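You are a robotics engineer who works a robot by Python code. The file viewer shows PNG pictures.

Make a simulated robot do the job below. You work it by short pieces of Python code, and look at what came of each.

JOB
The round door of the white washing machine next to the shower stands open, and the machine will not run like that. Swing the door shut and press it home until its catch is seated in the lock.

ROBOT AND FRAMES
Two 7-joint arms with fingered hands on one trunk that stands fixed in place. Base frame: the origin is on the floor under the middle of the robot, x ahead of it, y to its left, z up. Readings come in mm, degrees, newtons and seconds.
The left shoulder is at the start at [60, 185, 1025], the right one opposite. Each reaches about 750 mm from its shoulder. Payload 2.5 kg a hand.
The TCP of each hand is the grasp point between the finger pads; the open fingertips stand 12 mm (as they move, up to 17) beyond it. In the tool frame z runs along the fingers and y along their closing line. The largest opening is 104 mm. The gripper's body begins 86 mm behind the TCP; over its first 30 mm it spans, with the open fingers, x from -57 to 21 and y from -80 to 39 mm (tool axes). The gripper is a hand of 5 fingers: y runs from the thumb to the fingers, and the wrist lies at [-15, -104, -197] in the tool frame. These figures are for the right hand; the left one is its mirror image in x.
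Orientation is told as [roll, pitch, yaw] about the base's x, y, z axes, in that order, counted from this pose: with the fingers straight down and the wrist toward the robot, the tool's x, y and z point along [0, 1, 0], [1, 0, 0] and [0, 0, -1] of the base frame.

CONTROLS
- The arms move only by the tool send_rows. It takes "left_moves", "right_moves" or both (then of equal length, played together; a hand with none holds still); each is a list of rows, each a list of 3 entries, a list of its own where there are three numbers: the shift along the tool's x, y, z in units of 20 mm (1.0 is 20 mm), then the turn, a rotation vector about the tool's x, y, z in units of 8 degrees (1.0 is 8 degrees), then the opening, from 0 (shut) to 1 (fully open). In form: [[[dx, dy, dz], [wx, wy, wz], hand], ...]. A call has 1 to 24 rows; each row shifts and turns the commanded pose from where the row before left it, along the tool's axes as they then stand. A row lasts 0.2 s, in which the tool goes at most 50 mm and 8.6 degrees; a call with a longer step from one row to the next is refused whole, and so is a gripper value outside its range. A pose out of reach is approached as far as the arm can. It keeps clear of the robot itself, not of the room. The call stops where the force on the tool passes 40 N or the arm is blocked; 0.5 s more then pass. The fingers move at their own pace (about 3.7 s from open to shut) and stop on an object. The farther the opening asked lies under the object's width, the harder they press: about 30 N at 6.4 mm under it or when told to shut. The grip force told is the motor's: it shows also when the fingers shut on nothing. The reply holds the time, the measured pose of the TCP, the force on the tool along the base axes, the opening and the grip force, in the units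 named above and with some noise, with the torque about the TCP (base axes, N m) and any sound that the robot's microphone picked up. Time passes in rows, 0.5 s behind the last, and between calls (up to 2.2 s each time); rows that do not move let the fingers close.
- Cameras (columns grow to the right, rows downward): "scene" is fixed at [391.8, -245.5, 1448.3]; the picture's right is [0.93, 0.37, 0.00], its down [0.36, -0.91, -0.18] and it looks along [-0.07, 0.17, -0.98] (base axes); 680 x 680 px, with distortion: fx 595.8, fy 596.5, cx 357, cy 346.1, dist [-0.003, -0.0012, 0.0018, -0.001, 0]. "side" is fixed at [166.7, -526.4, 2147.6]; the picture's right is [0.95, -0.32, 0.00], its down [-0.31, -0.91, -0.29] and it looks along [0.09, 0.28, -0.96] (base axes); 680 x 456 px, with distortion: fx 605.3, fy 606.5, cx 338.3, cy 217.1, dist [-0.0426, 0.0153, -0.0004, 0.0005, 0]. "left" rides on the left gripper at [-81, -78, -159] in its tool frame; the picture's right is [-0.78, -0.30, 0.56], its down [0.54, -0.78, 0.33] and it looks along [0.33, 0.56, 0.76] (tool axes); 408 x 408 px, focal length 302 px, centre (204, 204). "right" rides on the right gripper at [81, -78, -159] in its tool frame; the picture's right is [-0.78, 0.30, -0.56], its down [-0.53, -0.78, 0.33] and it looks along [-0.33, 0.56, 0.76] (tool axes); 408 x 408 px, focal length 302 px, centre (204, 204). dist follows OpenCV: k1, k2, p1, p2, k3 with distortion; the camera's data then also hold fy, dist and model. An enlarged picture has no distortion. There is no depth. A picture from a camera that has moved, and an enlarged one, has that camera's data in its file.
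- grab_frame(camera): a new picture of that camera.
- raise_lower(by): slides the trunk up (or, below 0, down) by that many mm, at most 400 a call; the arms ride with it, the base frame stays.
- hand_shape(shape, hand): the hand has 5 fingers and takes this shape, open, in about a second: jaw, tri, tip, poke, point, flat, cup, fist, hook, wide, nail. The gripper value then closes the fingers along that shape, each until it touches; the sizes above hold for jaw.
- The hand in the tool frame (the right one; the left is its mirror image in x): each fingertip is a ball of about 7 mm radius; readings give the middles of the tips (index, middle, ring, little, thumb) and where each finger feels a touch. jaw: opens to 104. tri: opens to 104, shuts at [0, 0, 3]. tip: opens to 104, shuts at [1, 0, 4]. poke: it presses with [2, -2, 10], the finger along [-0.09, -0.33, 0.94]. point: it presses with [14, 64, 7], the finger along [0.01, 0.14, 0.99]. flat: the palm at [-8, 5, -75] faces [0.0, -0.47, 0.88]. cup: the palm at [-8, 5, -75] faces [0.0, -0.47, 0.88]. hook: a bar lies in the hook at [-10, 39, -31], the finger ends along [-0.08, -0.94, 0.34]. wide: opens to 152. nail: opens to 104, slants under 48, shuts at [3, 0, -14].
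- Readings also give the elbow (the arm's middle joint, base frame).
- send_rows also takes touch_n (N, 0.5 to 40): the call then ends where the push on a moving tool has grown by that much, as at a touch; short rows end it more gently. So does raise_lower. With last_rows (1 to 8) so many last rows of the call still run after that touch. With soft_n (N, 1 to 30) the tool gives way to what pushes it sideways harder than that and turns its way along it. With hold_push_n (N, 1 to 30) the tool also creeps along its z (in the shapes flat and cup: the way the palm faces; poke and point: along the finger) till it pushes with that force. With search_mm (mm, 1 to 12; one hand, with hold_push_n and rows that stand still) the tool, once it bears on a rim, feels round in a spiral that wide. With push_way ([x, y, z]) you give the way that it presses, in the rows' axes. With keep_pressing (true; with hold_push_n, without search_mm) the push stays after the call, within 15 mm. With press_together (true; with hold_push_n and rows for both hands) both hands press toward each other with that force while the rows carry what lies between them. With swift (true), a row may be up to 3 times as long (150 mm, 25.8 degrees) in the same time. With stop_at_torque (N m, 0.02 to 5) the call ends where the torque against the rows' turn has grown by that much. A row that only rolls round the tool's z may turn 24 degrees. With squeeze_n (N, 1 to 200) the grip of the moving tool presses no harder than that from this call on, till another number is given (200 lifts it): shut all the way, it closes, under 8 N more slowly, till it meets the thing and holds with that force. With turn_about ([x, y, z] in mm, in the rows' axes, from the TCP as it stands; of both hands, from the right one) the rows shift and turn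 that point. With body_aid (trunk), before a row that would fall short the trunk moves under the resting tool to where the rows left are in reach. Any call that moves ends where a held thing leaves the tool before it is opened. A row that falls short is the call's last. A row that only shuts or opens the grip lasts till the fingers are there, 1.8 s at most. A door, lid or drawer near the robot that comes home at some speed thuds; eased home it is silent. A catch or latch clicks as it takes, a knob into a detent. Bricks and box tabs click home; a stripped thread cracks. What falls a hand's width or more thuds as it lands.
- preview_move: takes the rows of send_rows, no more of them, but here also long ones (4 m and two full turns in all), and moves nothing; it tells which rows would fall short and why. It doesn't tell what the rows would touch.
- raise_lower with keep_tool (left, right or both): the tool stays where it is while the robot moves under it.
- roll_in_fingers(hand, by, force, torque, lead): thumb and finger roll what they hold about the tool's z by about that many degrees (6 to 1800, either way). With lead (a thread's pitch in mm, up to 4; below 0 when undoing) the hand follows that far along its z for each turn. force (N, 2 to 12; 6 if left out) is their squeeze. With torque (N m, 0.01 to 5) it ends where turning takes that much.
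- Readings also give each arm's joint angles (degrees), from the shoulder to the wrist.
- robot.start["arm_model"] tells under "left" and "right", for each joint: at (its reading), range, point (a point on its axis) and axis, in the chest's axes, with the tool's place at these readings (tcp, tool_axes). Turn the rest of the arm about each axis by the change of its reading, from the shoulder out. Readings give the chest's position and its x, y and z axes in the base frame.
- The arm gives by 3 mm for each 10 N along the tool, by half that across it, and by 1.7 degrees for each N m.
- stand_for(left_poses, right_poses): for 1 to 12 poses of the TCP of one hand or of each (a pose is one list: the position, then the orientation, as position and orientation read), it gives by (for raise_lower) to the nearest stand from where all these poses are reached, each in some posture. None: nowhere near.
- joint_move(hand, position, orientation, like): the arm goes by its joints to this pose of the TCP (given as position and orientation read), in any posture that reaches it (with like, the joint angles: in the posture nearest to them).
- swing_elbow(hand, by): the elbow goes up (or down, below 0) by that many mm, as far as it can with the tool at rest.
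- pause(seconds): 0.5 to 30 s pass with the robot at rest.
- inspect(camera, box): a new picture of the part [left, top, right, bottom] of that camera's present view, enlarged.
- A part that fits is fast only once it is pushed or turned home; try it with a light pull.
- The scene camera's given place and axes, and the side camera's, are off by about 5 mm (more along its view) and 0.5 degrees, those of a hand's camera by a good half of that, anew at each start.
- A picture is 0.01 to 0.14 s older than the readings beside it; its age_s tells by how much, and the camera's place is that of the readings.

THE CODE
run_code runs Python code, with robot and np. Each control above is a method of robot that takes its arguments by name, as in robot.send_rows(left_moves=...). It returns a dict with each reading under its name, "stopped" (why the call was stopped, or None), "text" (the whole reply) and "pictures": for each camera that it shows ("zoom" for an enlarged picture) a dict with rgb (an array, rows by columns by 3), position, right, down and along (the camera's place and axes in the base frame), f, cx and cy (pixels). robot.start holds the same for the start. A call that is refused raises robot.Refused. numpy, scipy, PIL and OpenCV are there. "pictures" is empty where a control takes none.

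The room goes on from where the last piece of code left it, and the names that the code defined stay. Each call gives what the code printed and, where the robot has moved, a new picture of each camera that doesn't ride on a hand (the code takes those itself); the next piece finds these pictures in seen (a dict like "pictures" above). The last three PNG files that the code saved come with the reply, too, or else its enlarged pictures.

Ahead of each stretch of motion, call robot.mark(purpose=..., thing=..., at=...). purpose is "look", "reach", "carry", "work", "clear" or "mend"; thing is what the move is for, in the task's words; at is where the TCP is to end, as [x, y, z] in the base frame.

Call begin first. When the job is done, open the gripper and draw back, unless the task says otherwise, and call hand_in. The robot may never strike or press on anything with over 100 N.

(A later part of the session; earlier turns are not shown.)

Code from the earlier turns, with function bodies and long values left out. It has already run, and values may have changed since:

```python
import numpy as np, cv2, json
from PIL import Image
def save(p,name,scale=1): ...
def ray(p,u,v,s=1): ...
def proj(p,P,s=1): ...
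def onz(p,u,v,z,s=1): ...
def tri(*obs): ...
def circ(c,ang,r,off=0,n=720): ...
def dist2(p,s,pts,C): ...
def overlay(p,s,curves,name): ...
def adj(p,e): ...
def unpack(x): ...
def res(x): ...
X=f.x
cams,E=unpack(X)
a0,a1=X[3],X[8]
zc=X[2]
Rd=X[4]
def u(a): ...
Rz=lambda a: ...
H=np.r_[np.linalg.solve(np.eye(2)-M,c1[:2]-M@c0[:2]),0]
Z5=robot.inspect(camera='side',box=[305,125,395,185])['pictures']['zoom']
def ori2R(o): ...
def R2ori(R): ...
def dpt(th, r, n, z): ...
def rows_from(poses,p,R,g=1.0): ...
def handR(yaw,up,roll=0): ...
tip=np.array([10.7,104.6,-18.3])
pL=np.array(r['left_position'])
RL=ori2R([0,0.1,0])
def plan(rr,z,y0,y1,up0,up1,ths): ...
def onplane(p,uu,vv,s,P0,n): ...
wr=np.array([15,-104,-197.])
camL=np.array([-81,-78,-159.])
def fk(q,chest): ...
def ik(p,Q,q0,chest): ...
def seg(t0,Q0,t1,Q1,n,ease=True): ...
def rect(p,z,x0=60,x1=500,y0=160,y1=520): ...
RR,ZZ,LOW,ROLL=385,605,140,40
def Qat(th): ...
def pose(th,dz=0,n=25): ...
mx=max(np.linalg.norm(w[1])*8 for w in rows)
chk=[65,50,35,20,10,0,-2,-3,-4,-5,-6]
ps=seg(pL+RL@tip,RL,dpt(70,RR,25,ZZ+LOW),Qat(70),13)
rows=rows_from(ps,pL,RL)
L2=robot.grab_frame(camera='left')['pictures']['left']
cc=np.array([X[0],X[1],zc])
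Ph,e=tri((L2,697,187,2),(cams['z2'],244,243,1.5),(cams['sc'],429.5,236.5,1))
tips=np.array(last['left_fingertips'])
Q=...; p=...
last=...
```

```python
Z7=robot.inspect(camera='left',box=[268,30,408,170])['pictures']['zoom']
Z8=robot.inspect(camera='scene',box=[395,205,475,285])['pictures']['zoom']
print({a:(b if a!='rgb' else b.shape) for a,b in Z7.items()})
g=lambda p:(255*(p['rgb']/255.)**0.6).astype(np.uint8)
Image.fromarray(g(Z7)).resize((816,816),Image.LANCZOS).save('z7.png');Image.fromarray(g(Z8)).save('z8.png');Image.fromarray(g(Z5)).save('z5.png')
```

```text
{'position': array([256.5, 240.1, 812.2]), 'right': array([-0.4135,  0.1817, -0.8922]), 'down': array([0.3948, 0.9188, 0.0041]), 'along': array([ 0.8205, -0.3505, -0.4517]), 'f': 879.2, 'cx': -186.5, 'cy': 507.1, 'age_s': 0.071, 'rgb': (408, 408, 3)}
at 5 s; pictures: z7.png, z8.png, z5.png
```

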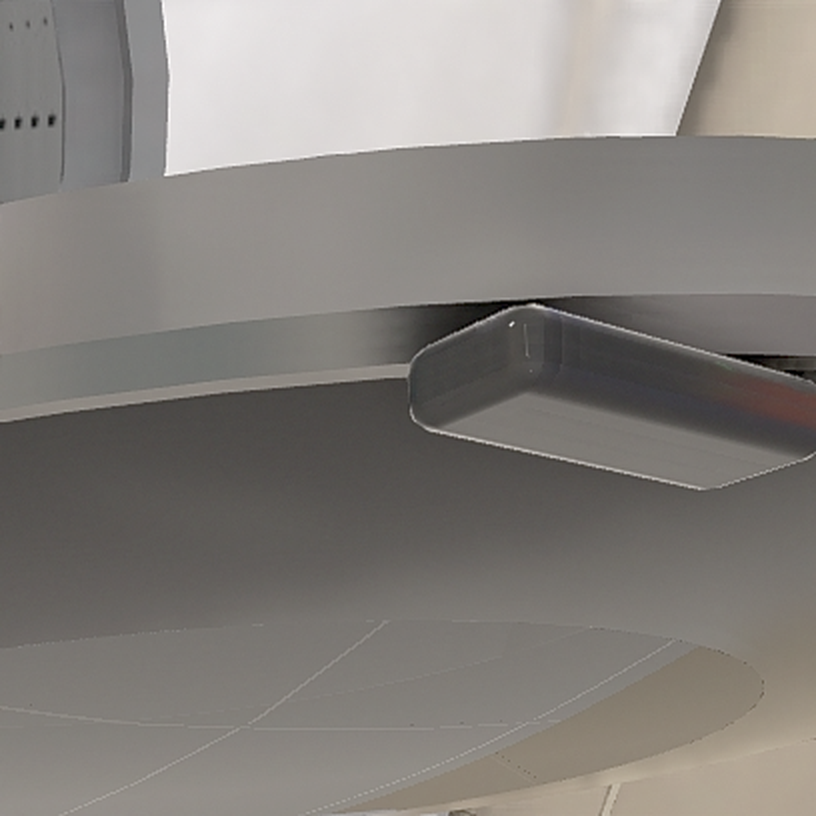

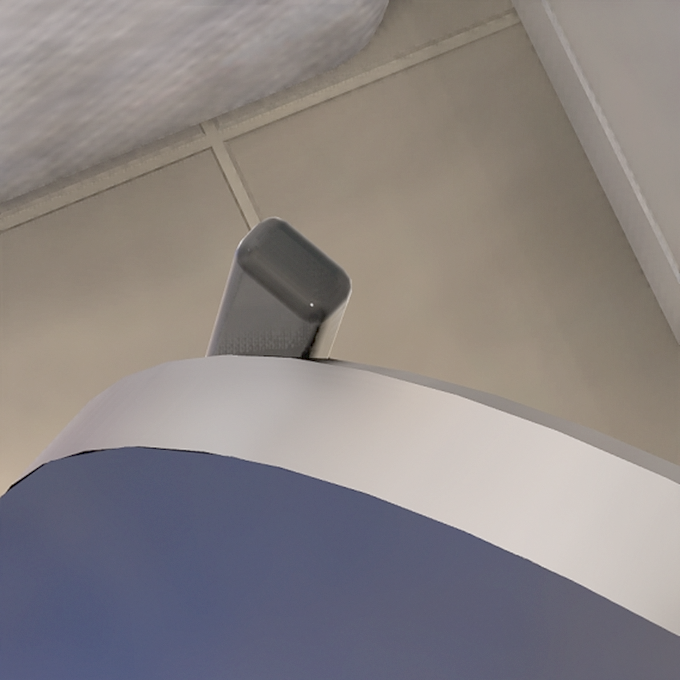

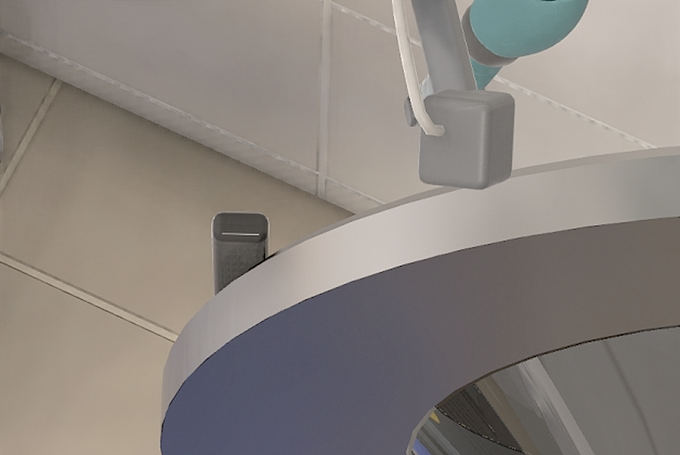

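```python
RR,ZZ,LOW=383,610,135
last=robot.raise_lower(by=-LOW);print(last['text'])
L3=robot.grab_frame(camera='left')['pictures']['left'];save(L3,'l3.png',2)
R3=robot.grab_frame(camera='right')['pictures']['right'];save(R3,'r3.png',2)
pR=np.array(last['right_position']);QR=ori2R(last['right_orientation'])
P=pR+np.r_[np.array(last['right_fingertips']),[[24,74,-30],[24,74,11]]]@QR.T
print('right hand distance from hinge',np.linalg.norm((P-H)[:,:2],axis=1).round(),'door reach at that height',(236+np.sqrt(np.maximum(Rd**2-(P[:,2]-zc)**2,0))).round())
```

```text
clock: 6.8
left_position: [428.1, 207.9, 587.9]
left_orientation: [33.0, -0.5, -74.2]
left_contact_force: [-0.2, -0.2, -0.5]
left_wrist_torque: [0.03, -0.01, 0.01]
left_gripper_width: 0.1
left_grasp_force: 0.0
left_shape: flat
left_fingertips: [[-11.7, 93.0, -20.0], [9.7, 106.0, -18.7], [32.0, 96.7, -24.2], [55.3, 75.9, -36.1], [-41.0, 56.4, -47.3]]
left_joint angles: [12.7, 68.8, -32.3, 120.5, 61.2, -37.1, -44.6]
left_elbow: [97.5, 432.4, 789.8]
right_position: [274.2, -317.9, 605.1]
right_orientation: [0.0, 0.1, 0.1]
right_contact_force: [0.0, -0.3, -0.5]
right_wrist_torque: [-0.04, 0.0, -0.03]
right_gripper_width: 103.6
right_grasp_force: 0.1
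right_shape: jaw
right_fingertips: [[6.6, 57.6, 3.2], [-10.6, 59.1, 5.1], [-28.0, 58.7, 0.4], [-43.6, 56.5, -18.6], [0.2, -58.8, 2.7]]
right_joint angles: [-54.1, 44.7, 43.7, 143.4, 49.7, -63.5, 17.5]
right_elbow: [-80.0, -386.4, 770.4]
trunk travel left (down, up): [-445.0, 405.0]
chest position: [1.1, -0.4, 890.4]
chest axes: [[1.0, 0.0, -0.0014], [0.0, 1.0, 0.0001], [0.0014, -0.0001, 1.0]]
right hand distance from hinge [514. 520. 529. 539. 622. 491. 491.] door reach at that height [438. 440. 436. 422. 438. 411. 444.]
at 7 s; pictures: scene, side, l3.png, r3.png
```

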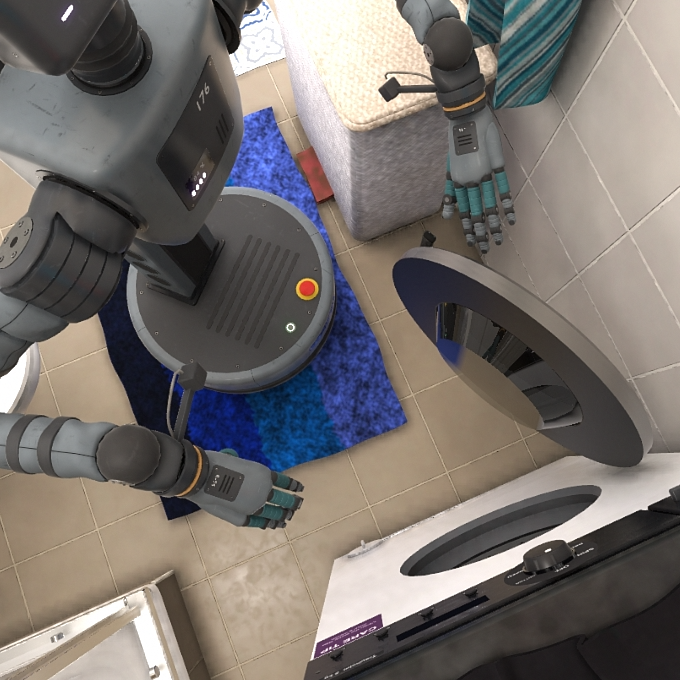

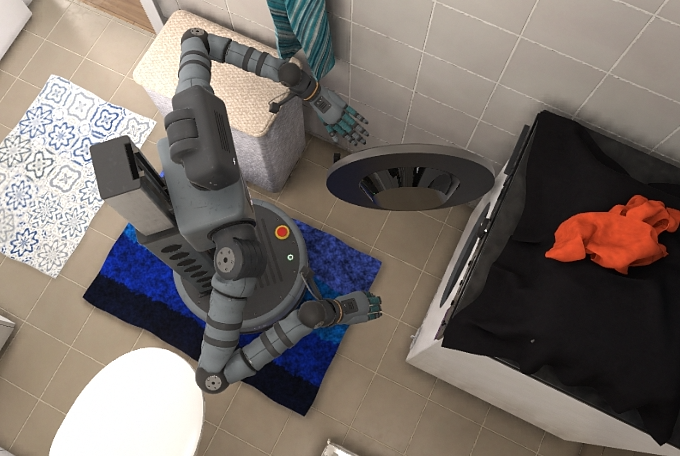

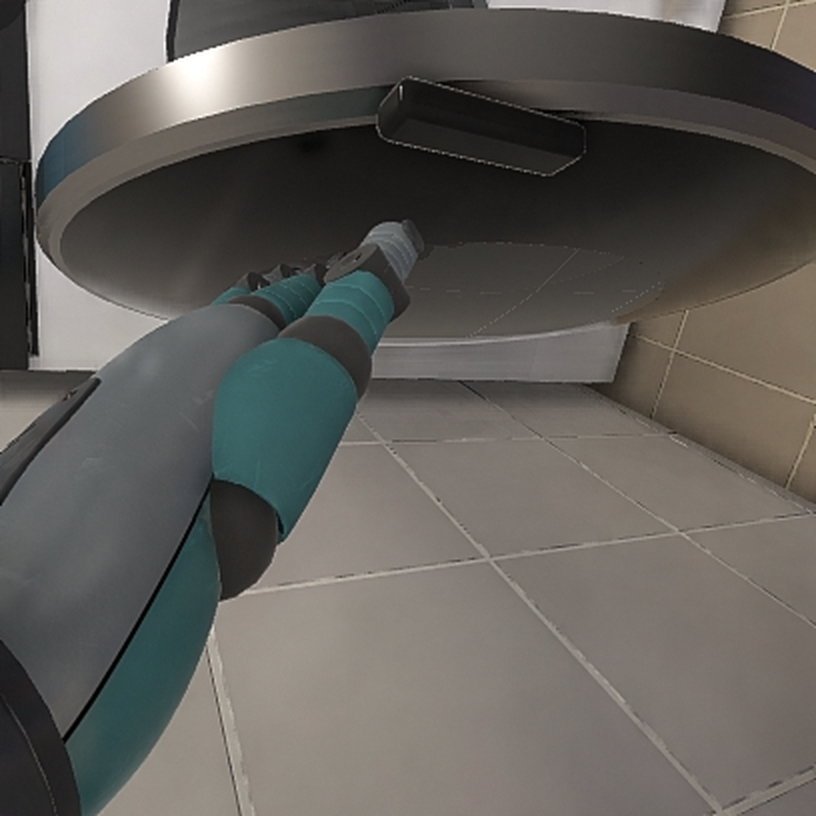

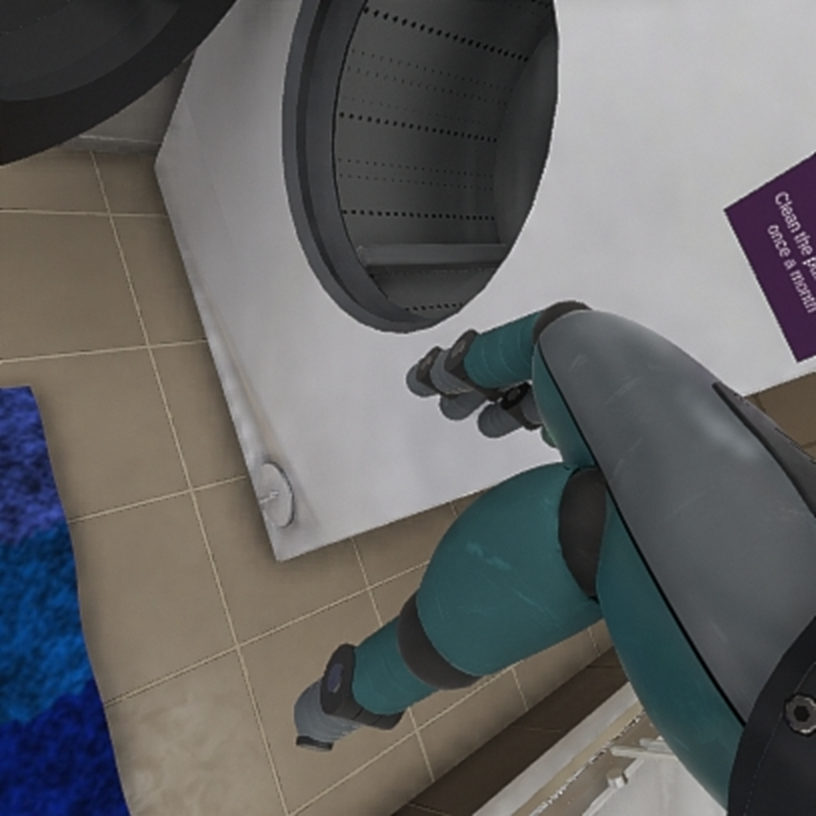

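```python
def Qat(th):
    k=np.clip(th/65,0,1)
    yaw=np.interp(th,[0,60,65,70],[-57,-60,-58,-50])
    return handR(yaw,20-12*k,ROLL)
def cur(): return np.array(last['left_position']),ori2R(last['left_orientation'])
st=np.array([1.2,1.4,1.4,1.4,1.6,2.1,2.7,3.3,3.7,3.9,3.9,3.9,3.9,3.9,3.9,3.7,3.5,3.2,2.9,2.6,2.2,1.8,1.3,0.8]);st*=64.5/st.sum()
ths=70-np.cumsum(st)
ps=[pose(t) for t in ths]
rows=rows_from(ps,*cur())
pv=robot.preview_move(left_moves=rows);print(pv['text'][:200])
if 'every row' in pv['text']:
    robot.mark(purpose='work',thing='swing the round door of the washing machine shut',at=[float(v) for v in ps[-1][0]])
    last=robot.send_rows(left_moves=rows);print(last['text']);print(ps[-1][0],R2ori(ps[-1][1]))
    L4=robot.grab_frame(camera='left')['pictures']['left'];save(L4,'l4.png',2)
    R4=robot.grab_frame(camera='right')['pictures']['right'];save(R4,'r4.png',2)
```

```text
every row is in reach
left fingertips at the last pose, as now bent (base frame): [[457.0, -299.0, 596.0], [476.0, -307.0, 611.0], [489.0, -293.0, 627.0], [496.0, -267.0, 646.0], [413.0, -269.0, 593.0
clock: 12.1
left_position: [465.3, -207.7, 569.9]
left_orientation: [37.8, -10.6, -82.3]
left_contact_force: [0.3, -1.1, 0.5]
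left_wrist_torque: [0.0, 0.02, -0.03]
left_gripper_width: 0.1
left_grasp_force: 0.0
left_shape: flat
left_fingertips: [[-11.7, 93.0, -20.0], [10.1, 104.9, -20.3], [32.0, 96.7, -24.2], [55.3, 75.9, -36.1], [-41.0, 56.4, -47.3]]
left_joint angles: [36.8, -6.0, -64.0, 79.8, 7.8, -45.3, -18.2]
left_elbow: [228.6, 141.1, 684.2]
right_position: [274.6, -316.9, 604.3]
right_orientation: [0.1, 0.1, 0.1]
right_contact_force: [1.6, 0.1, 0.3]
right_wrist_torque: [0.0, 0.0, 0.0]
right_gripper_width: 103.6
right_grasp_force: 0.0
right_shape: jaw
right_fingertips: [[6.6, 57.6, 3.2], [-10.6, 59.1, 5.1], [-28.0, 58.7, 0.4], [-43.6, 56.5, -18.6], [0.2, -58.8, 2.7]]
right_joint angles: [-54.1, 44.7, 43.9, 143.7, 49.7, -63.7, 17.7]
right_elbow: [-80.8, -384.8, 774.3]
left joints allow a turn about the tool's z of: [60.0, -10.0]
trunk travel left (down, up): [-445.0, 405.0]
chest position: [1.6, -1.4, 890.1]
chest axes: [[1.0, 0.0, -0.002], [0.0, 1.0, 0.0023], [0.002, -0.0023, 1.0]]
[ 467.71278353 -206.46334898  569.94273729] [ 37.71365173 -10.68839381 -81.99127441]
at 12 s; pictures: scene, side, l4.png, r4.png
```

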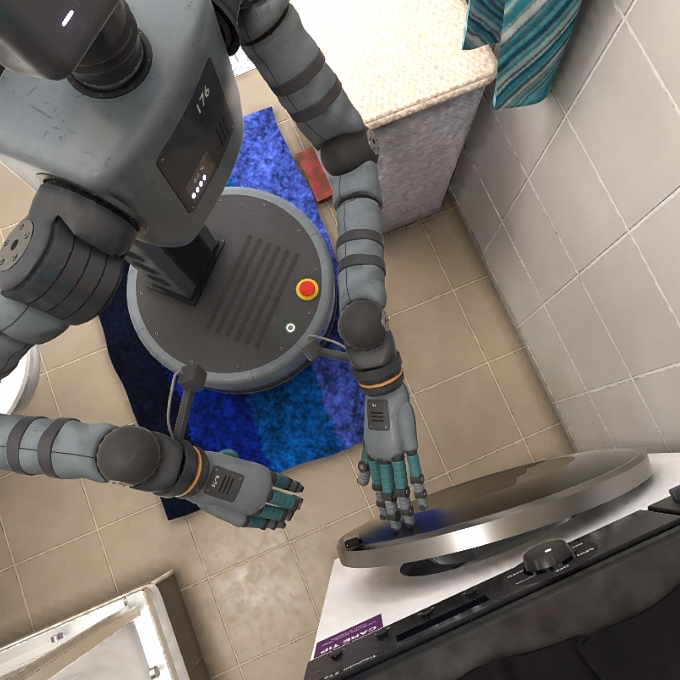

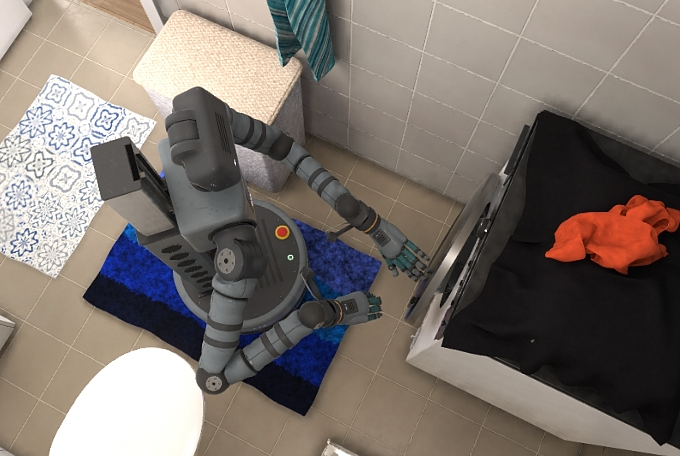

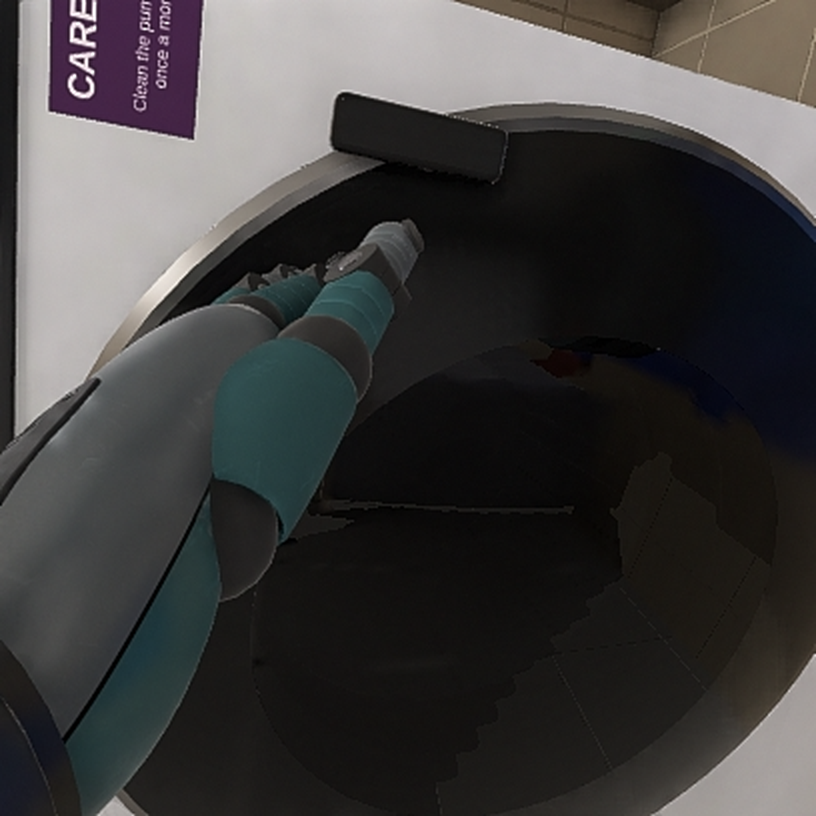

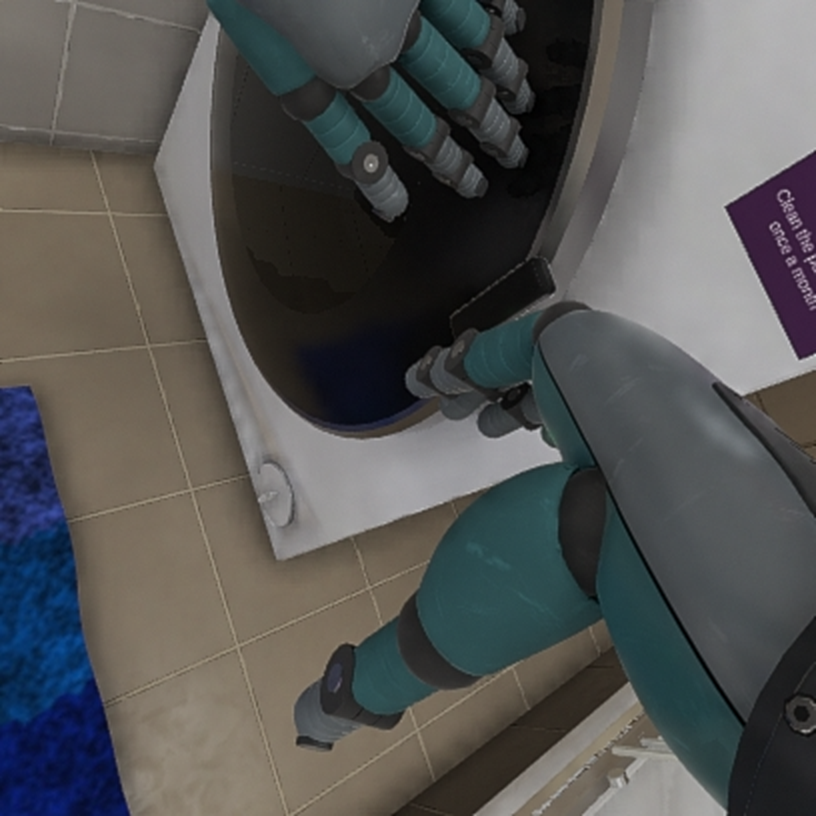

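```python
Za=robot.inspect(camera='scene',box=[320,480,460,620])['pictures']['zoom'];save(Za,'za.png')
p,Q=cur()
d=-u(a1-1.5)
steps=np.r_[[4,5,5,5,4,4],np.full(18,2.2)]
ps=[(p+d*s,Q) for s in np.cumsum(steps)]
rows=rows_from(ps,p,Q)
pv=robot.preview_move(left_moves=rows);print(pv['text'][:250])
def tipn():
    p,Q=cur();P=p+np.array(last['left_fingertips'])@Q.T;return ((P-H)@u(a1)).round(1)
print('tips n',tipn())
if 'every row' in pv['text']:
    robot.mark(purpose='work',thing='press the round door home until its catch is seated in the lock',at=[float(v) for v in p+d*48])
    last=robot.send_rows(left_moves=rows,touch_n=30);print(last['text']);print('tips n',tipn())
    R5=robot.grab_frame(camera='right')['pictures']['right'];save(R5,'r5.png',2)
    Zb=robot.inspect(camera='scene',box=[320,480,460,620])['pictures']['zoom'];save(Zb,'zb.png')
```

```text
every row is in reach
left fingertips at the last pose, as now bent (base frame): [[502.0, -348.0, 597.0], [521.0, -356.0, 613.0], [534.0, -342.0, 628.0], [541.0, -316.0, 647.0], [458.0, -318.0, 594.0]]
tips n [ 81.3  63.7  63.6  76.7 134.5]
clock: 16.3
left_position: [496.2, -243.4, 570.0]
left_orientation: [39.5, -13.1, -85.8]
left_contact_force: [-5.8, 8.2, 1.4]
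left_wrist_torque: [-0.56, -0.27, -0.57]
left_gripper_width: 0.1
left_grasp_force: 0.1
left_shape: flat
left_fingertips: [[-10.3, 93.4, -20.3], [13.5, 107.8, -22.2], [33.1, 94.0, -18.7], [55.3, 75.9, -36.1], [-41.0, 56.4, -47.3]]
left_touch: [-, [17.9, 116.2, -22.0], -, -, -]
left_joint angles: [57.1, -8.6, -87.0, 63.4, 13.6, -29.3, 6.4]
left_elbow: [282.3, 123.8, 747.8]
right_position: [275.5, -318.6, 604.0]
right_orientation: [0.0, 0.1, 0.1]
right_contact_force: [0.8, 0.7, -0.5]
right_wrist_torque: [0.0, -0.02, -0.02]
right_gripper_width: 103.6
right_grasp_force: 0.0
right_shape: jaw
right_fingertips: [[6.6, 57.6, 3.2], [-10.6, 59.1, 5.1], [-28.0, 58.7, 0.4], [-43.6, 56.5, -18.6], [0.2, -58.8, 2.7]]
right_joint angles: [-54.0, 44.8, 43.7, 143.3, 49.8, -63.4, 17.5]
right_elbow: [-80.8, -384.8, 774.3]
left joints allow a turn about the tool's z of: [20.0, -20.0]
trunk travel left (down, up): [-446.0, 404.0]
chest position: [1.0, -1.3, 891.0]
chest axes: [[1.0, -0.0008, -0.0012], [0.0008, 1.0, 0.0012], [0.0012, -0.0012, 1.0]]
heard: click
stopped in row 19 (left hand): the force on the tool changed by as much as was asked; the commanded pose now lies on the row's line, as far along as the tool got
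tips n [38.9 20.  20.6 34.8 93. ]
at 16 s; pictures: scene, side, za.png, r5.png, zb.png
```

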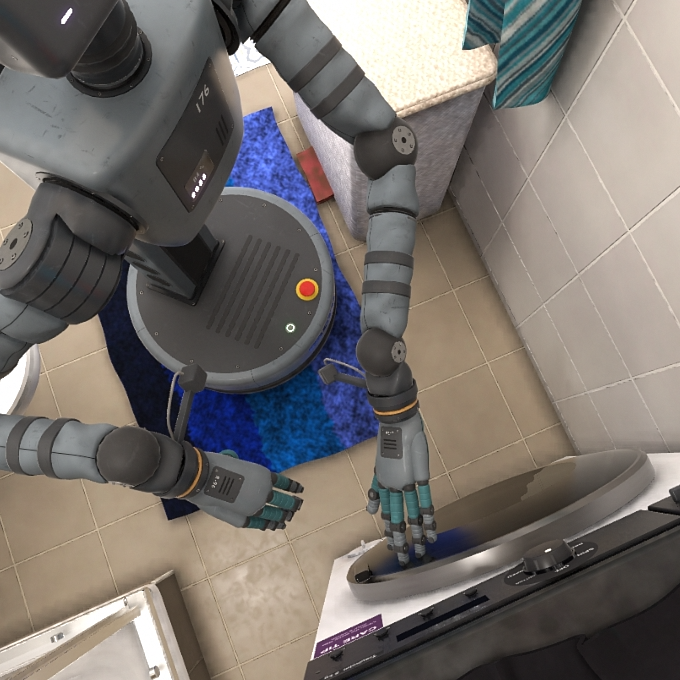

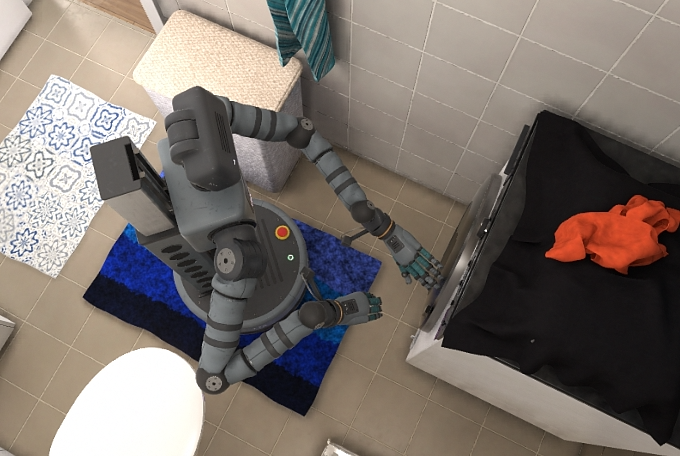

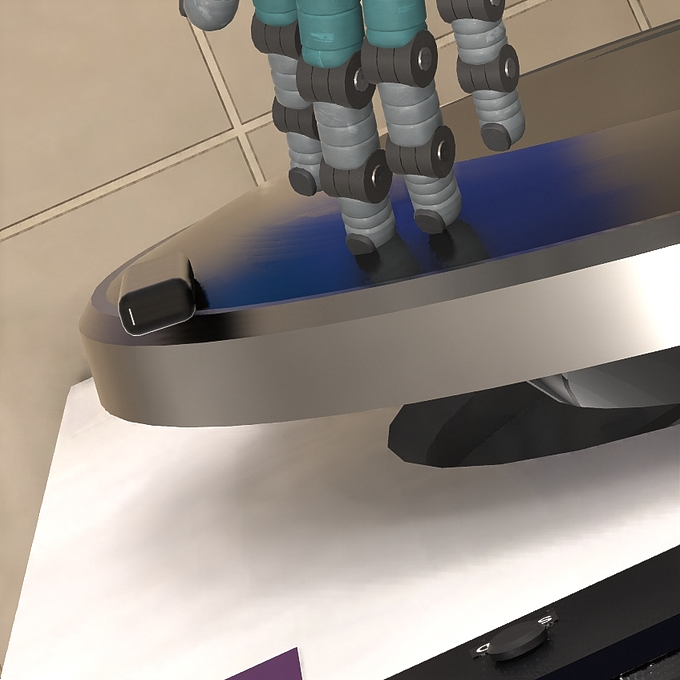

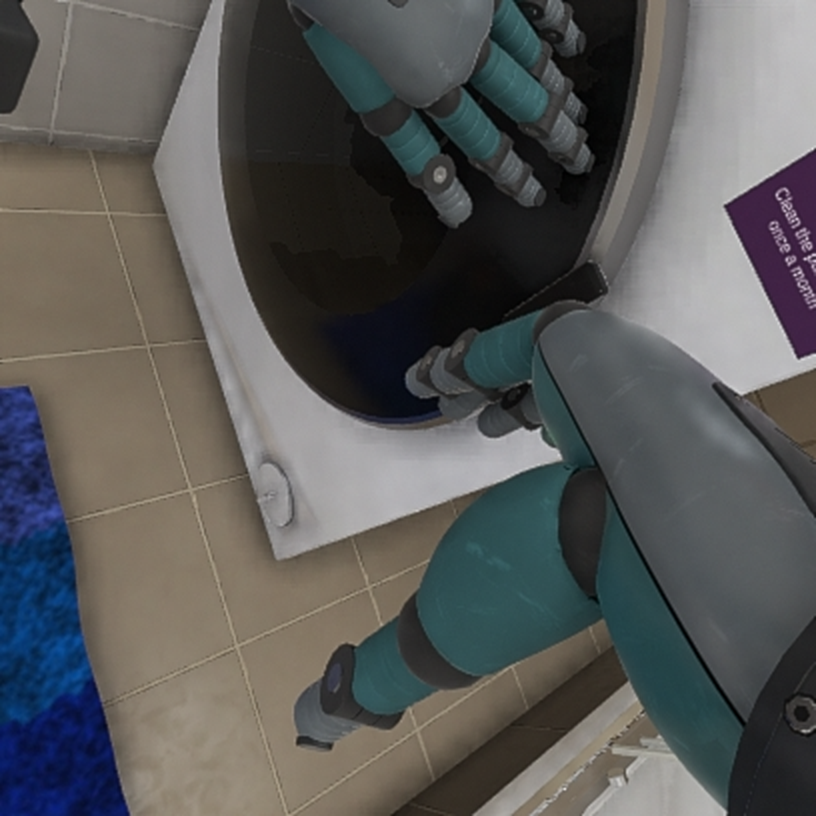

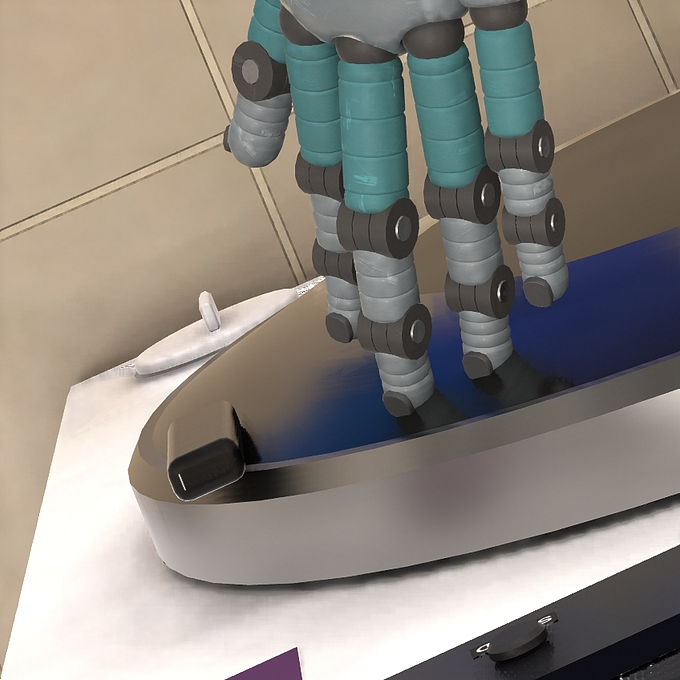

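```python
def hang(p,uu,vv):
    P=onz(adj(p,E[0]),uu,vv,Ph[2]);v=P-H;return np.degrees(np.arctan2(v[1],v[0]))%360,np.hypot(v[0],v[1])
b0=hang(Z8,295,268)
for nm,p_,uv in(('before press',Za,(157,306)),('now',Zb,(206,470))):
    b=hang(p_,*uv);print(nm,'open by',round(a1-a0-(b[0]-b0[0]),2),'r',b[1].round(1),b0[1].round(1))
Zc=robot.inspect(camera='scene',box=[330,360,670,680])['pictures']['zoom']
Zd=robot.inspect(camera='side',box=[380,160,560,340])['pictures']['zoom']
cs=dpt(0,235.9,-18.5,zc)
cv=[(circ(cs,a1,Rd,0,n=150),'red'),(circ(cs,a1,Rd,25.8,n=150),'lime')]
overlay(adj(Zc,E[0]),1.6,cv,'o1.png');overlay(adj(Zd,E[1]),2,cv,'o2.png')
```

```text
before press open by 5.38 r 450.6 451.3
now open by -0.38 r 451.0 451.3
at 16 s; pictures: o1.png, o2.png
```

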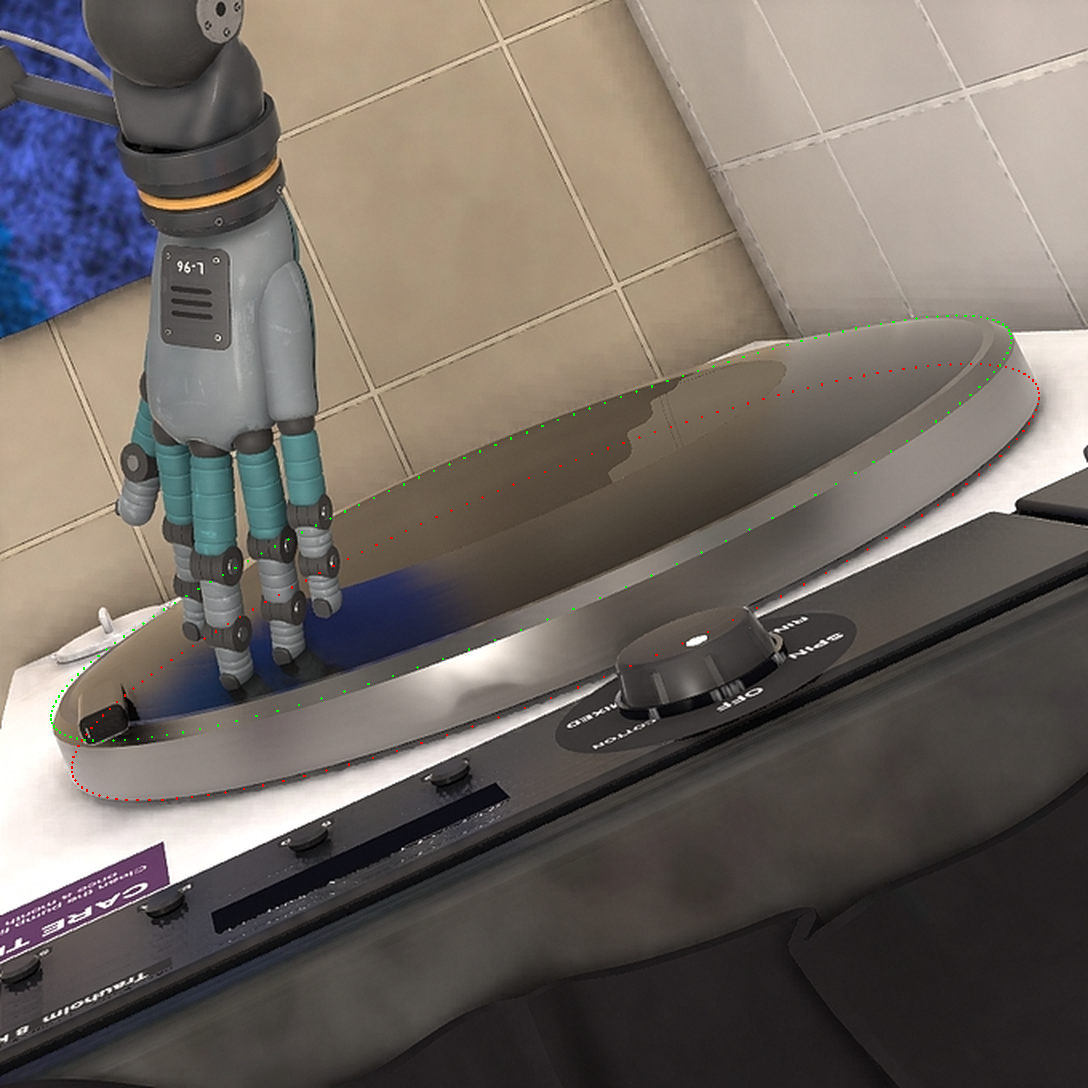

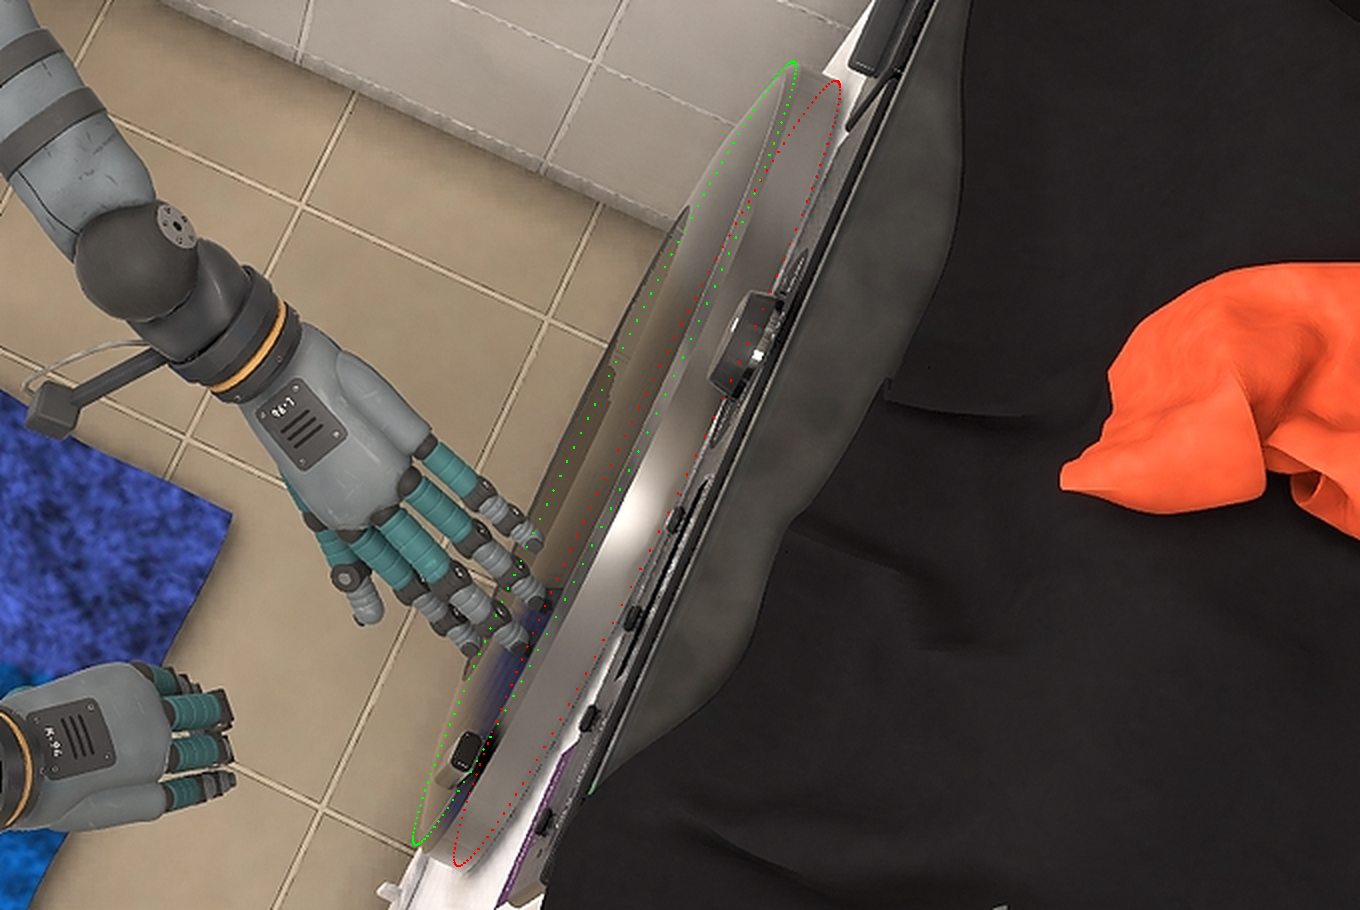

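```python
p,Q=cur()
goal=p+125*u(a1-8)+np.array([0,0,25.])
ss=np.linspace(0,1,9)[1:];ss=0.3*ss+0.7*ss*ss*(3-2*ss)
rows=rows_from([(p+(goal-p)*s,Q) for s in ss],p,Q)
pv=robot.preview_move(left_moves=rows);print(pv['text'][:100])
robot.mark(purpose='clear',thing='the round door of the washing machine',at=[float(v) for v in goal])
last=robot.send_rows(left_moves=rows);print(last['text']);print('tips n',tipn())
Ze=robot.inspect(camera='scene',box=[320,480,460,620])['pictures']['zoom'];save(Ze,'ze.png')
T=cv2.cvtColor(Zb['rgb'][395:590,120:270],cv2.COLOR_RGB2GRAY)
m=cv2.matchTemplate(cv2.cvtColor(Ze['rgb'],cv2.COLOR_RGB2GRAY),T,cv2.TM_CCOEFF_NORMED);_,mv,_,loc=cv2.minMaxLoc(m)
print('door edge shift px (about 0.3 mm each)',loc[0]-120,loc[1]-395,mv)
L6=robot.grab_frame(camera='left')['pictures']['left'];save(L6,'l6.png',2)
R6=robot.grab_frame(camera='right')['pictures']['right'];save(R6,'r6.png',2)
```

```text
every row is in reach
left fingertips at the last pose, as now bent (base frame): [[408.0, -234.0, 6
clock: 18.3
left_position: [420.9, -143.3, 596.5]
left_orientation: [38.9, -12.4, -84.3]
left_contact_force: [-0.6, -0.5, -0.1]
left_wrist_torque: [0.01, 0.0, 0.03]
left_gripper_width: 0.1
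left_grasp_force: 0.0
left_shape: flat
left_fingertips: [[-10.3, 93.4, -20.3], [10.7, 106.7, -20.4], [31.9, 94.1, -19.5], [55.3, 75.9, -36.1], [-41.0, 56.4, -47.3]]
left_joint angles: [52.3, 15.4, -86.0, 106.5, 6.3, -49.4, 11.6]
left_elbow: [272.3, 237.6, 729.2]
right_position: [275.0, -318.5, 602.9]
right_orientation: [0.1, 0.1, 0.1]
right_contact_force: [0.0, -0.6, 0.7]
right_wrist_torque: [0.03, -0.01, 0.0]
right_gripper_width: 103.6
right_grasp_force: 0.1
right_shape: jaw
right_fingertips: [[6.6, 57.6, 3.2], [-10.6, 59.1, 5.1], [-28.0, 58.7, 0.4], [-43.6, 56.5, -18.6], [0.2, -58.8, 2.7]]
right_joint angles: [-54.0, 44.8, 43.6, 143.3, 49.6, -63.4, 17.6]
right_elbow: [-80.8, -384.8, 774.3]
left joints allow a turn about the tool's z of: [110.0, -70.0]
trunk travel left (down, up): [-446.0, 404.0]
chest position: [1.4, -1.3, 890.9]
chest axes: [[1.0, 0.0, -0.0019], [0.0, 1.0, 0.0016], [0.0019, -0.0016, 1.0]]
tips n [160.8 142.7 143.6 157.2 214.9]
door edge shift px (about 0.3 mm each) 0 0 0.9996703267097473
at 18 s; pictures: scene, side, ze.png, l6.png, r6.png
```

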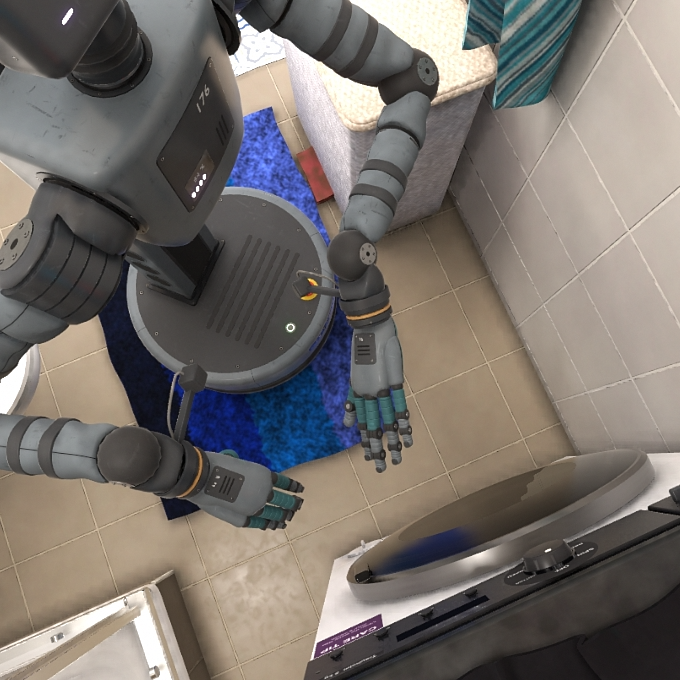

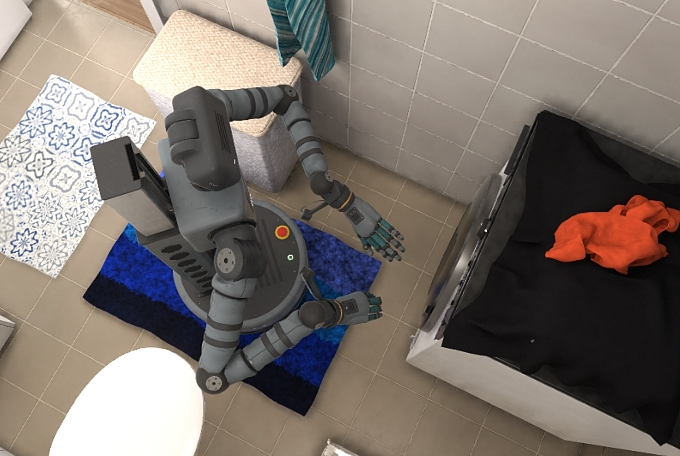

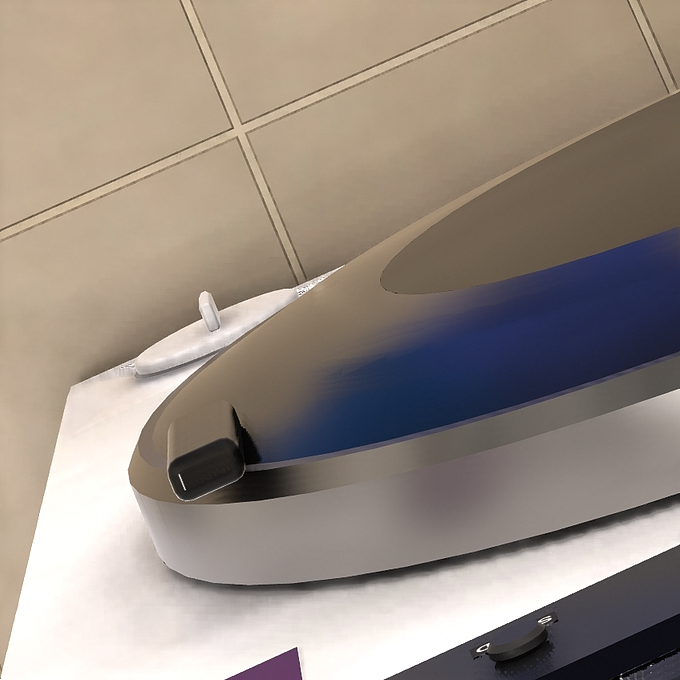

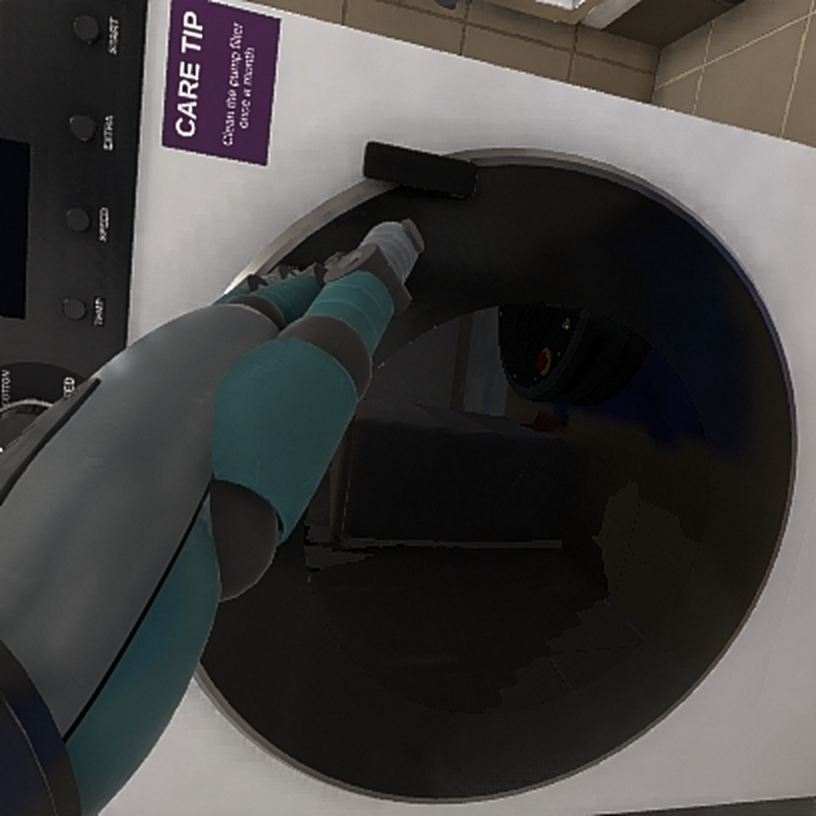

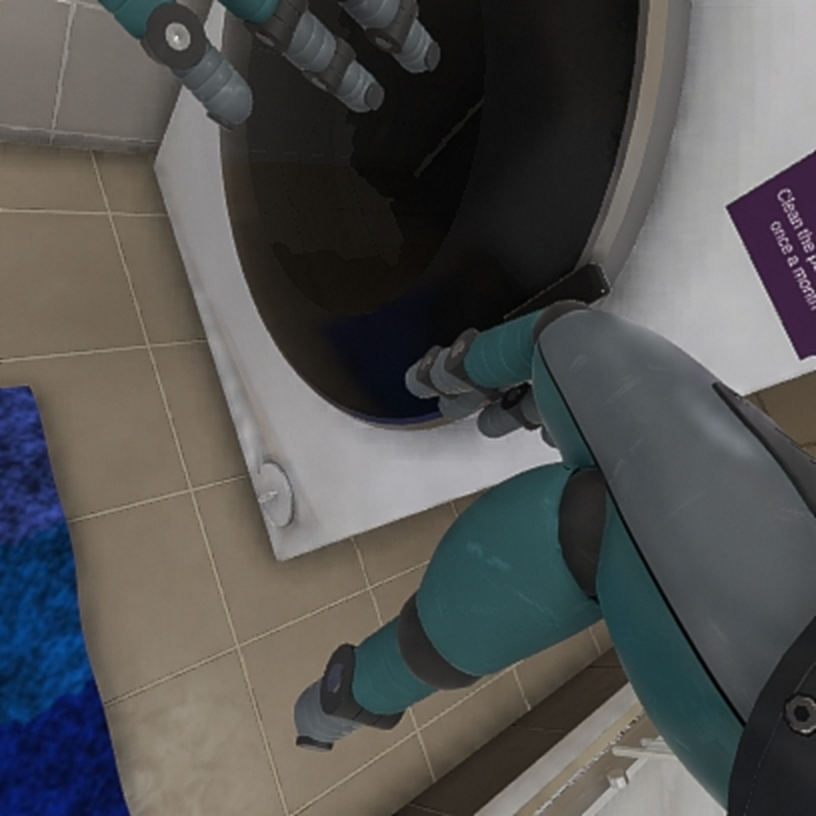

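Request:
hand_in()

```text
Handed in.
```

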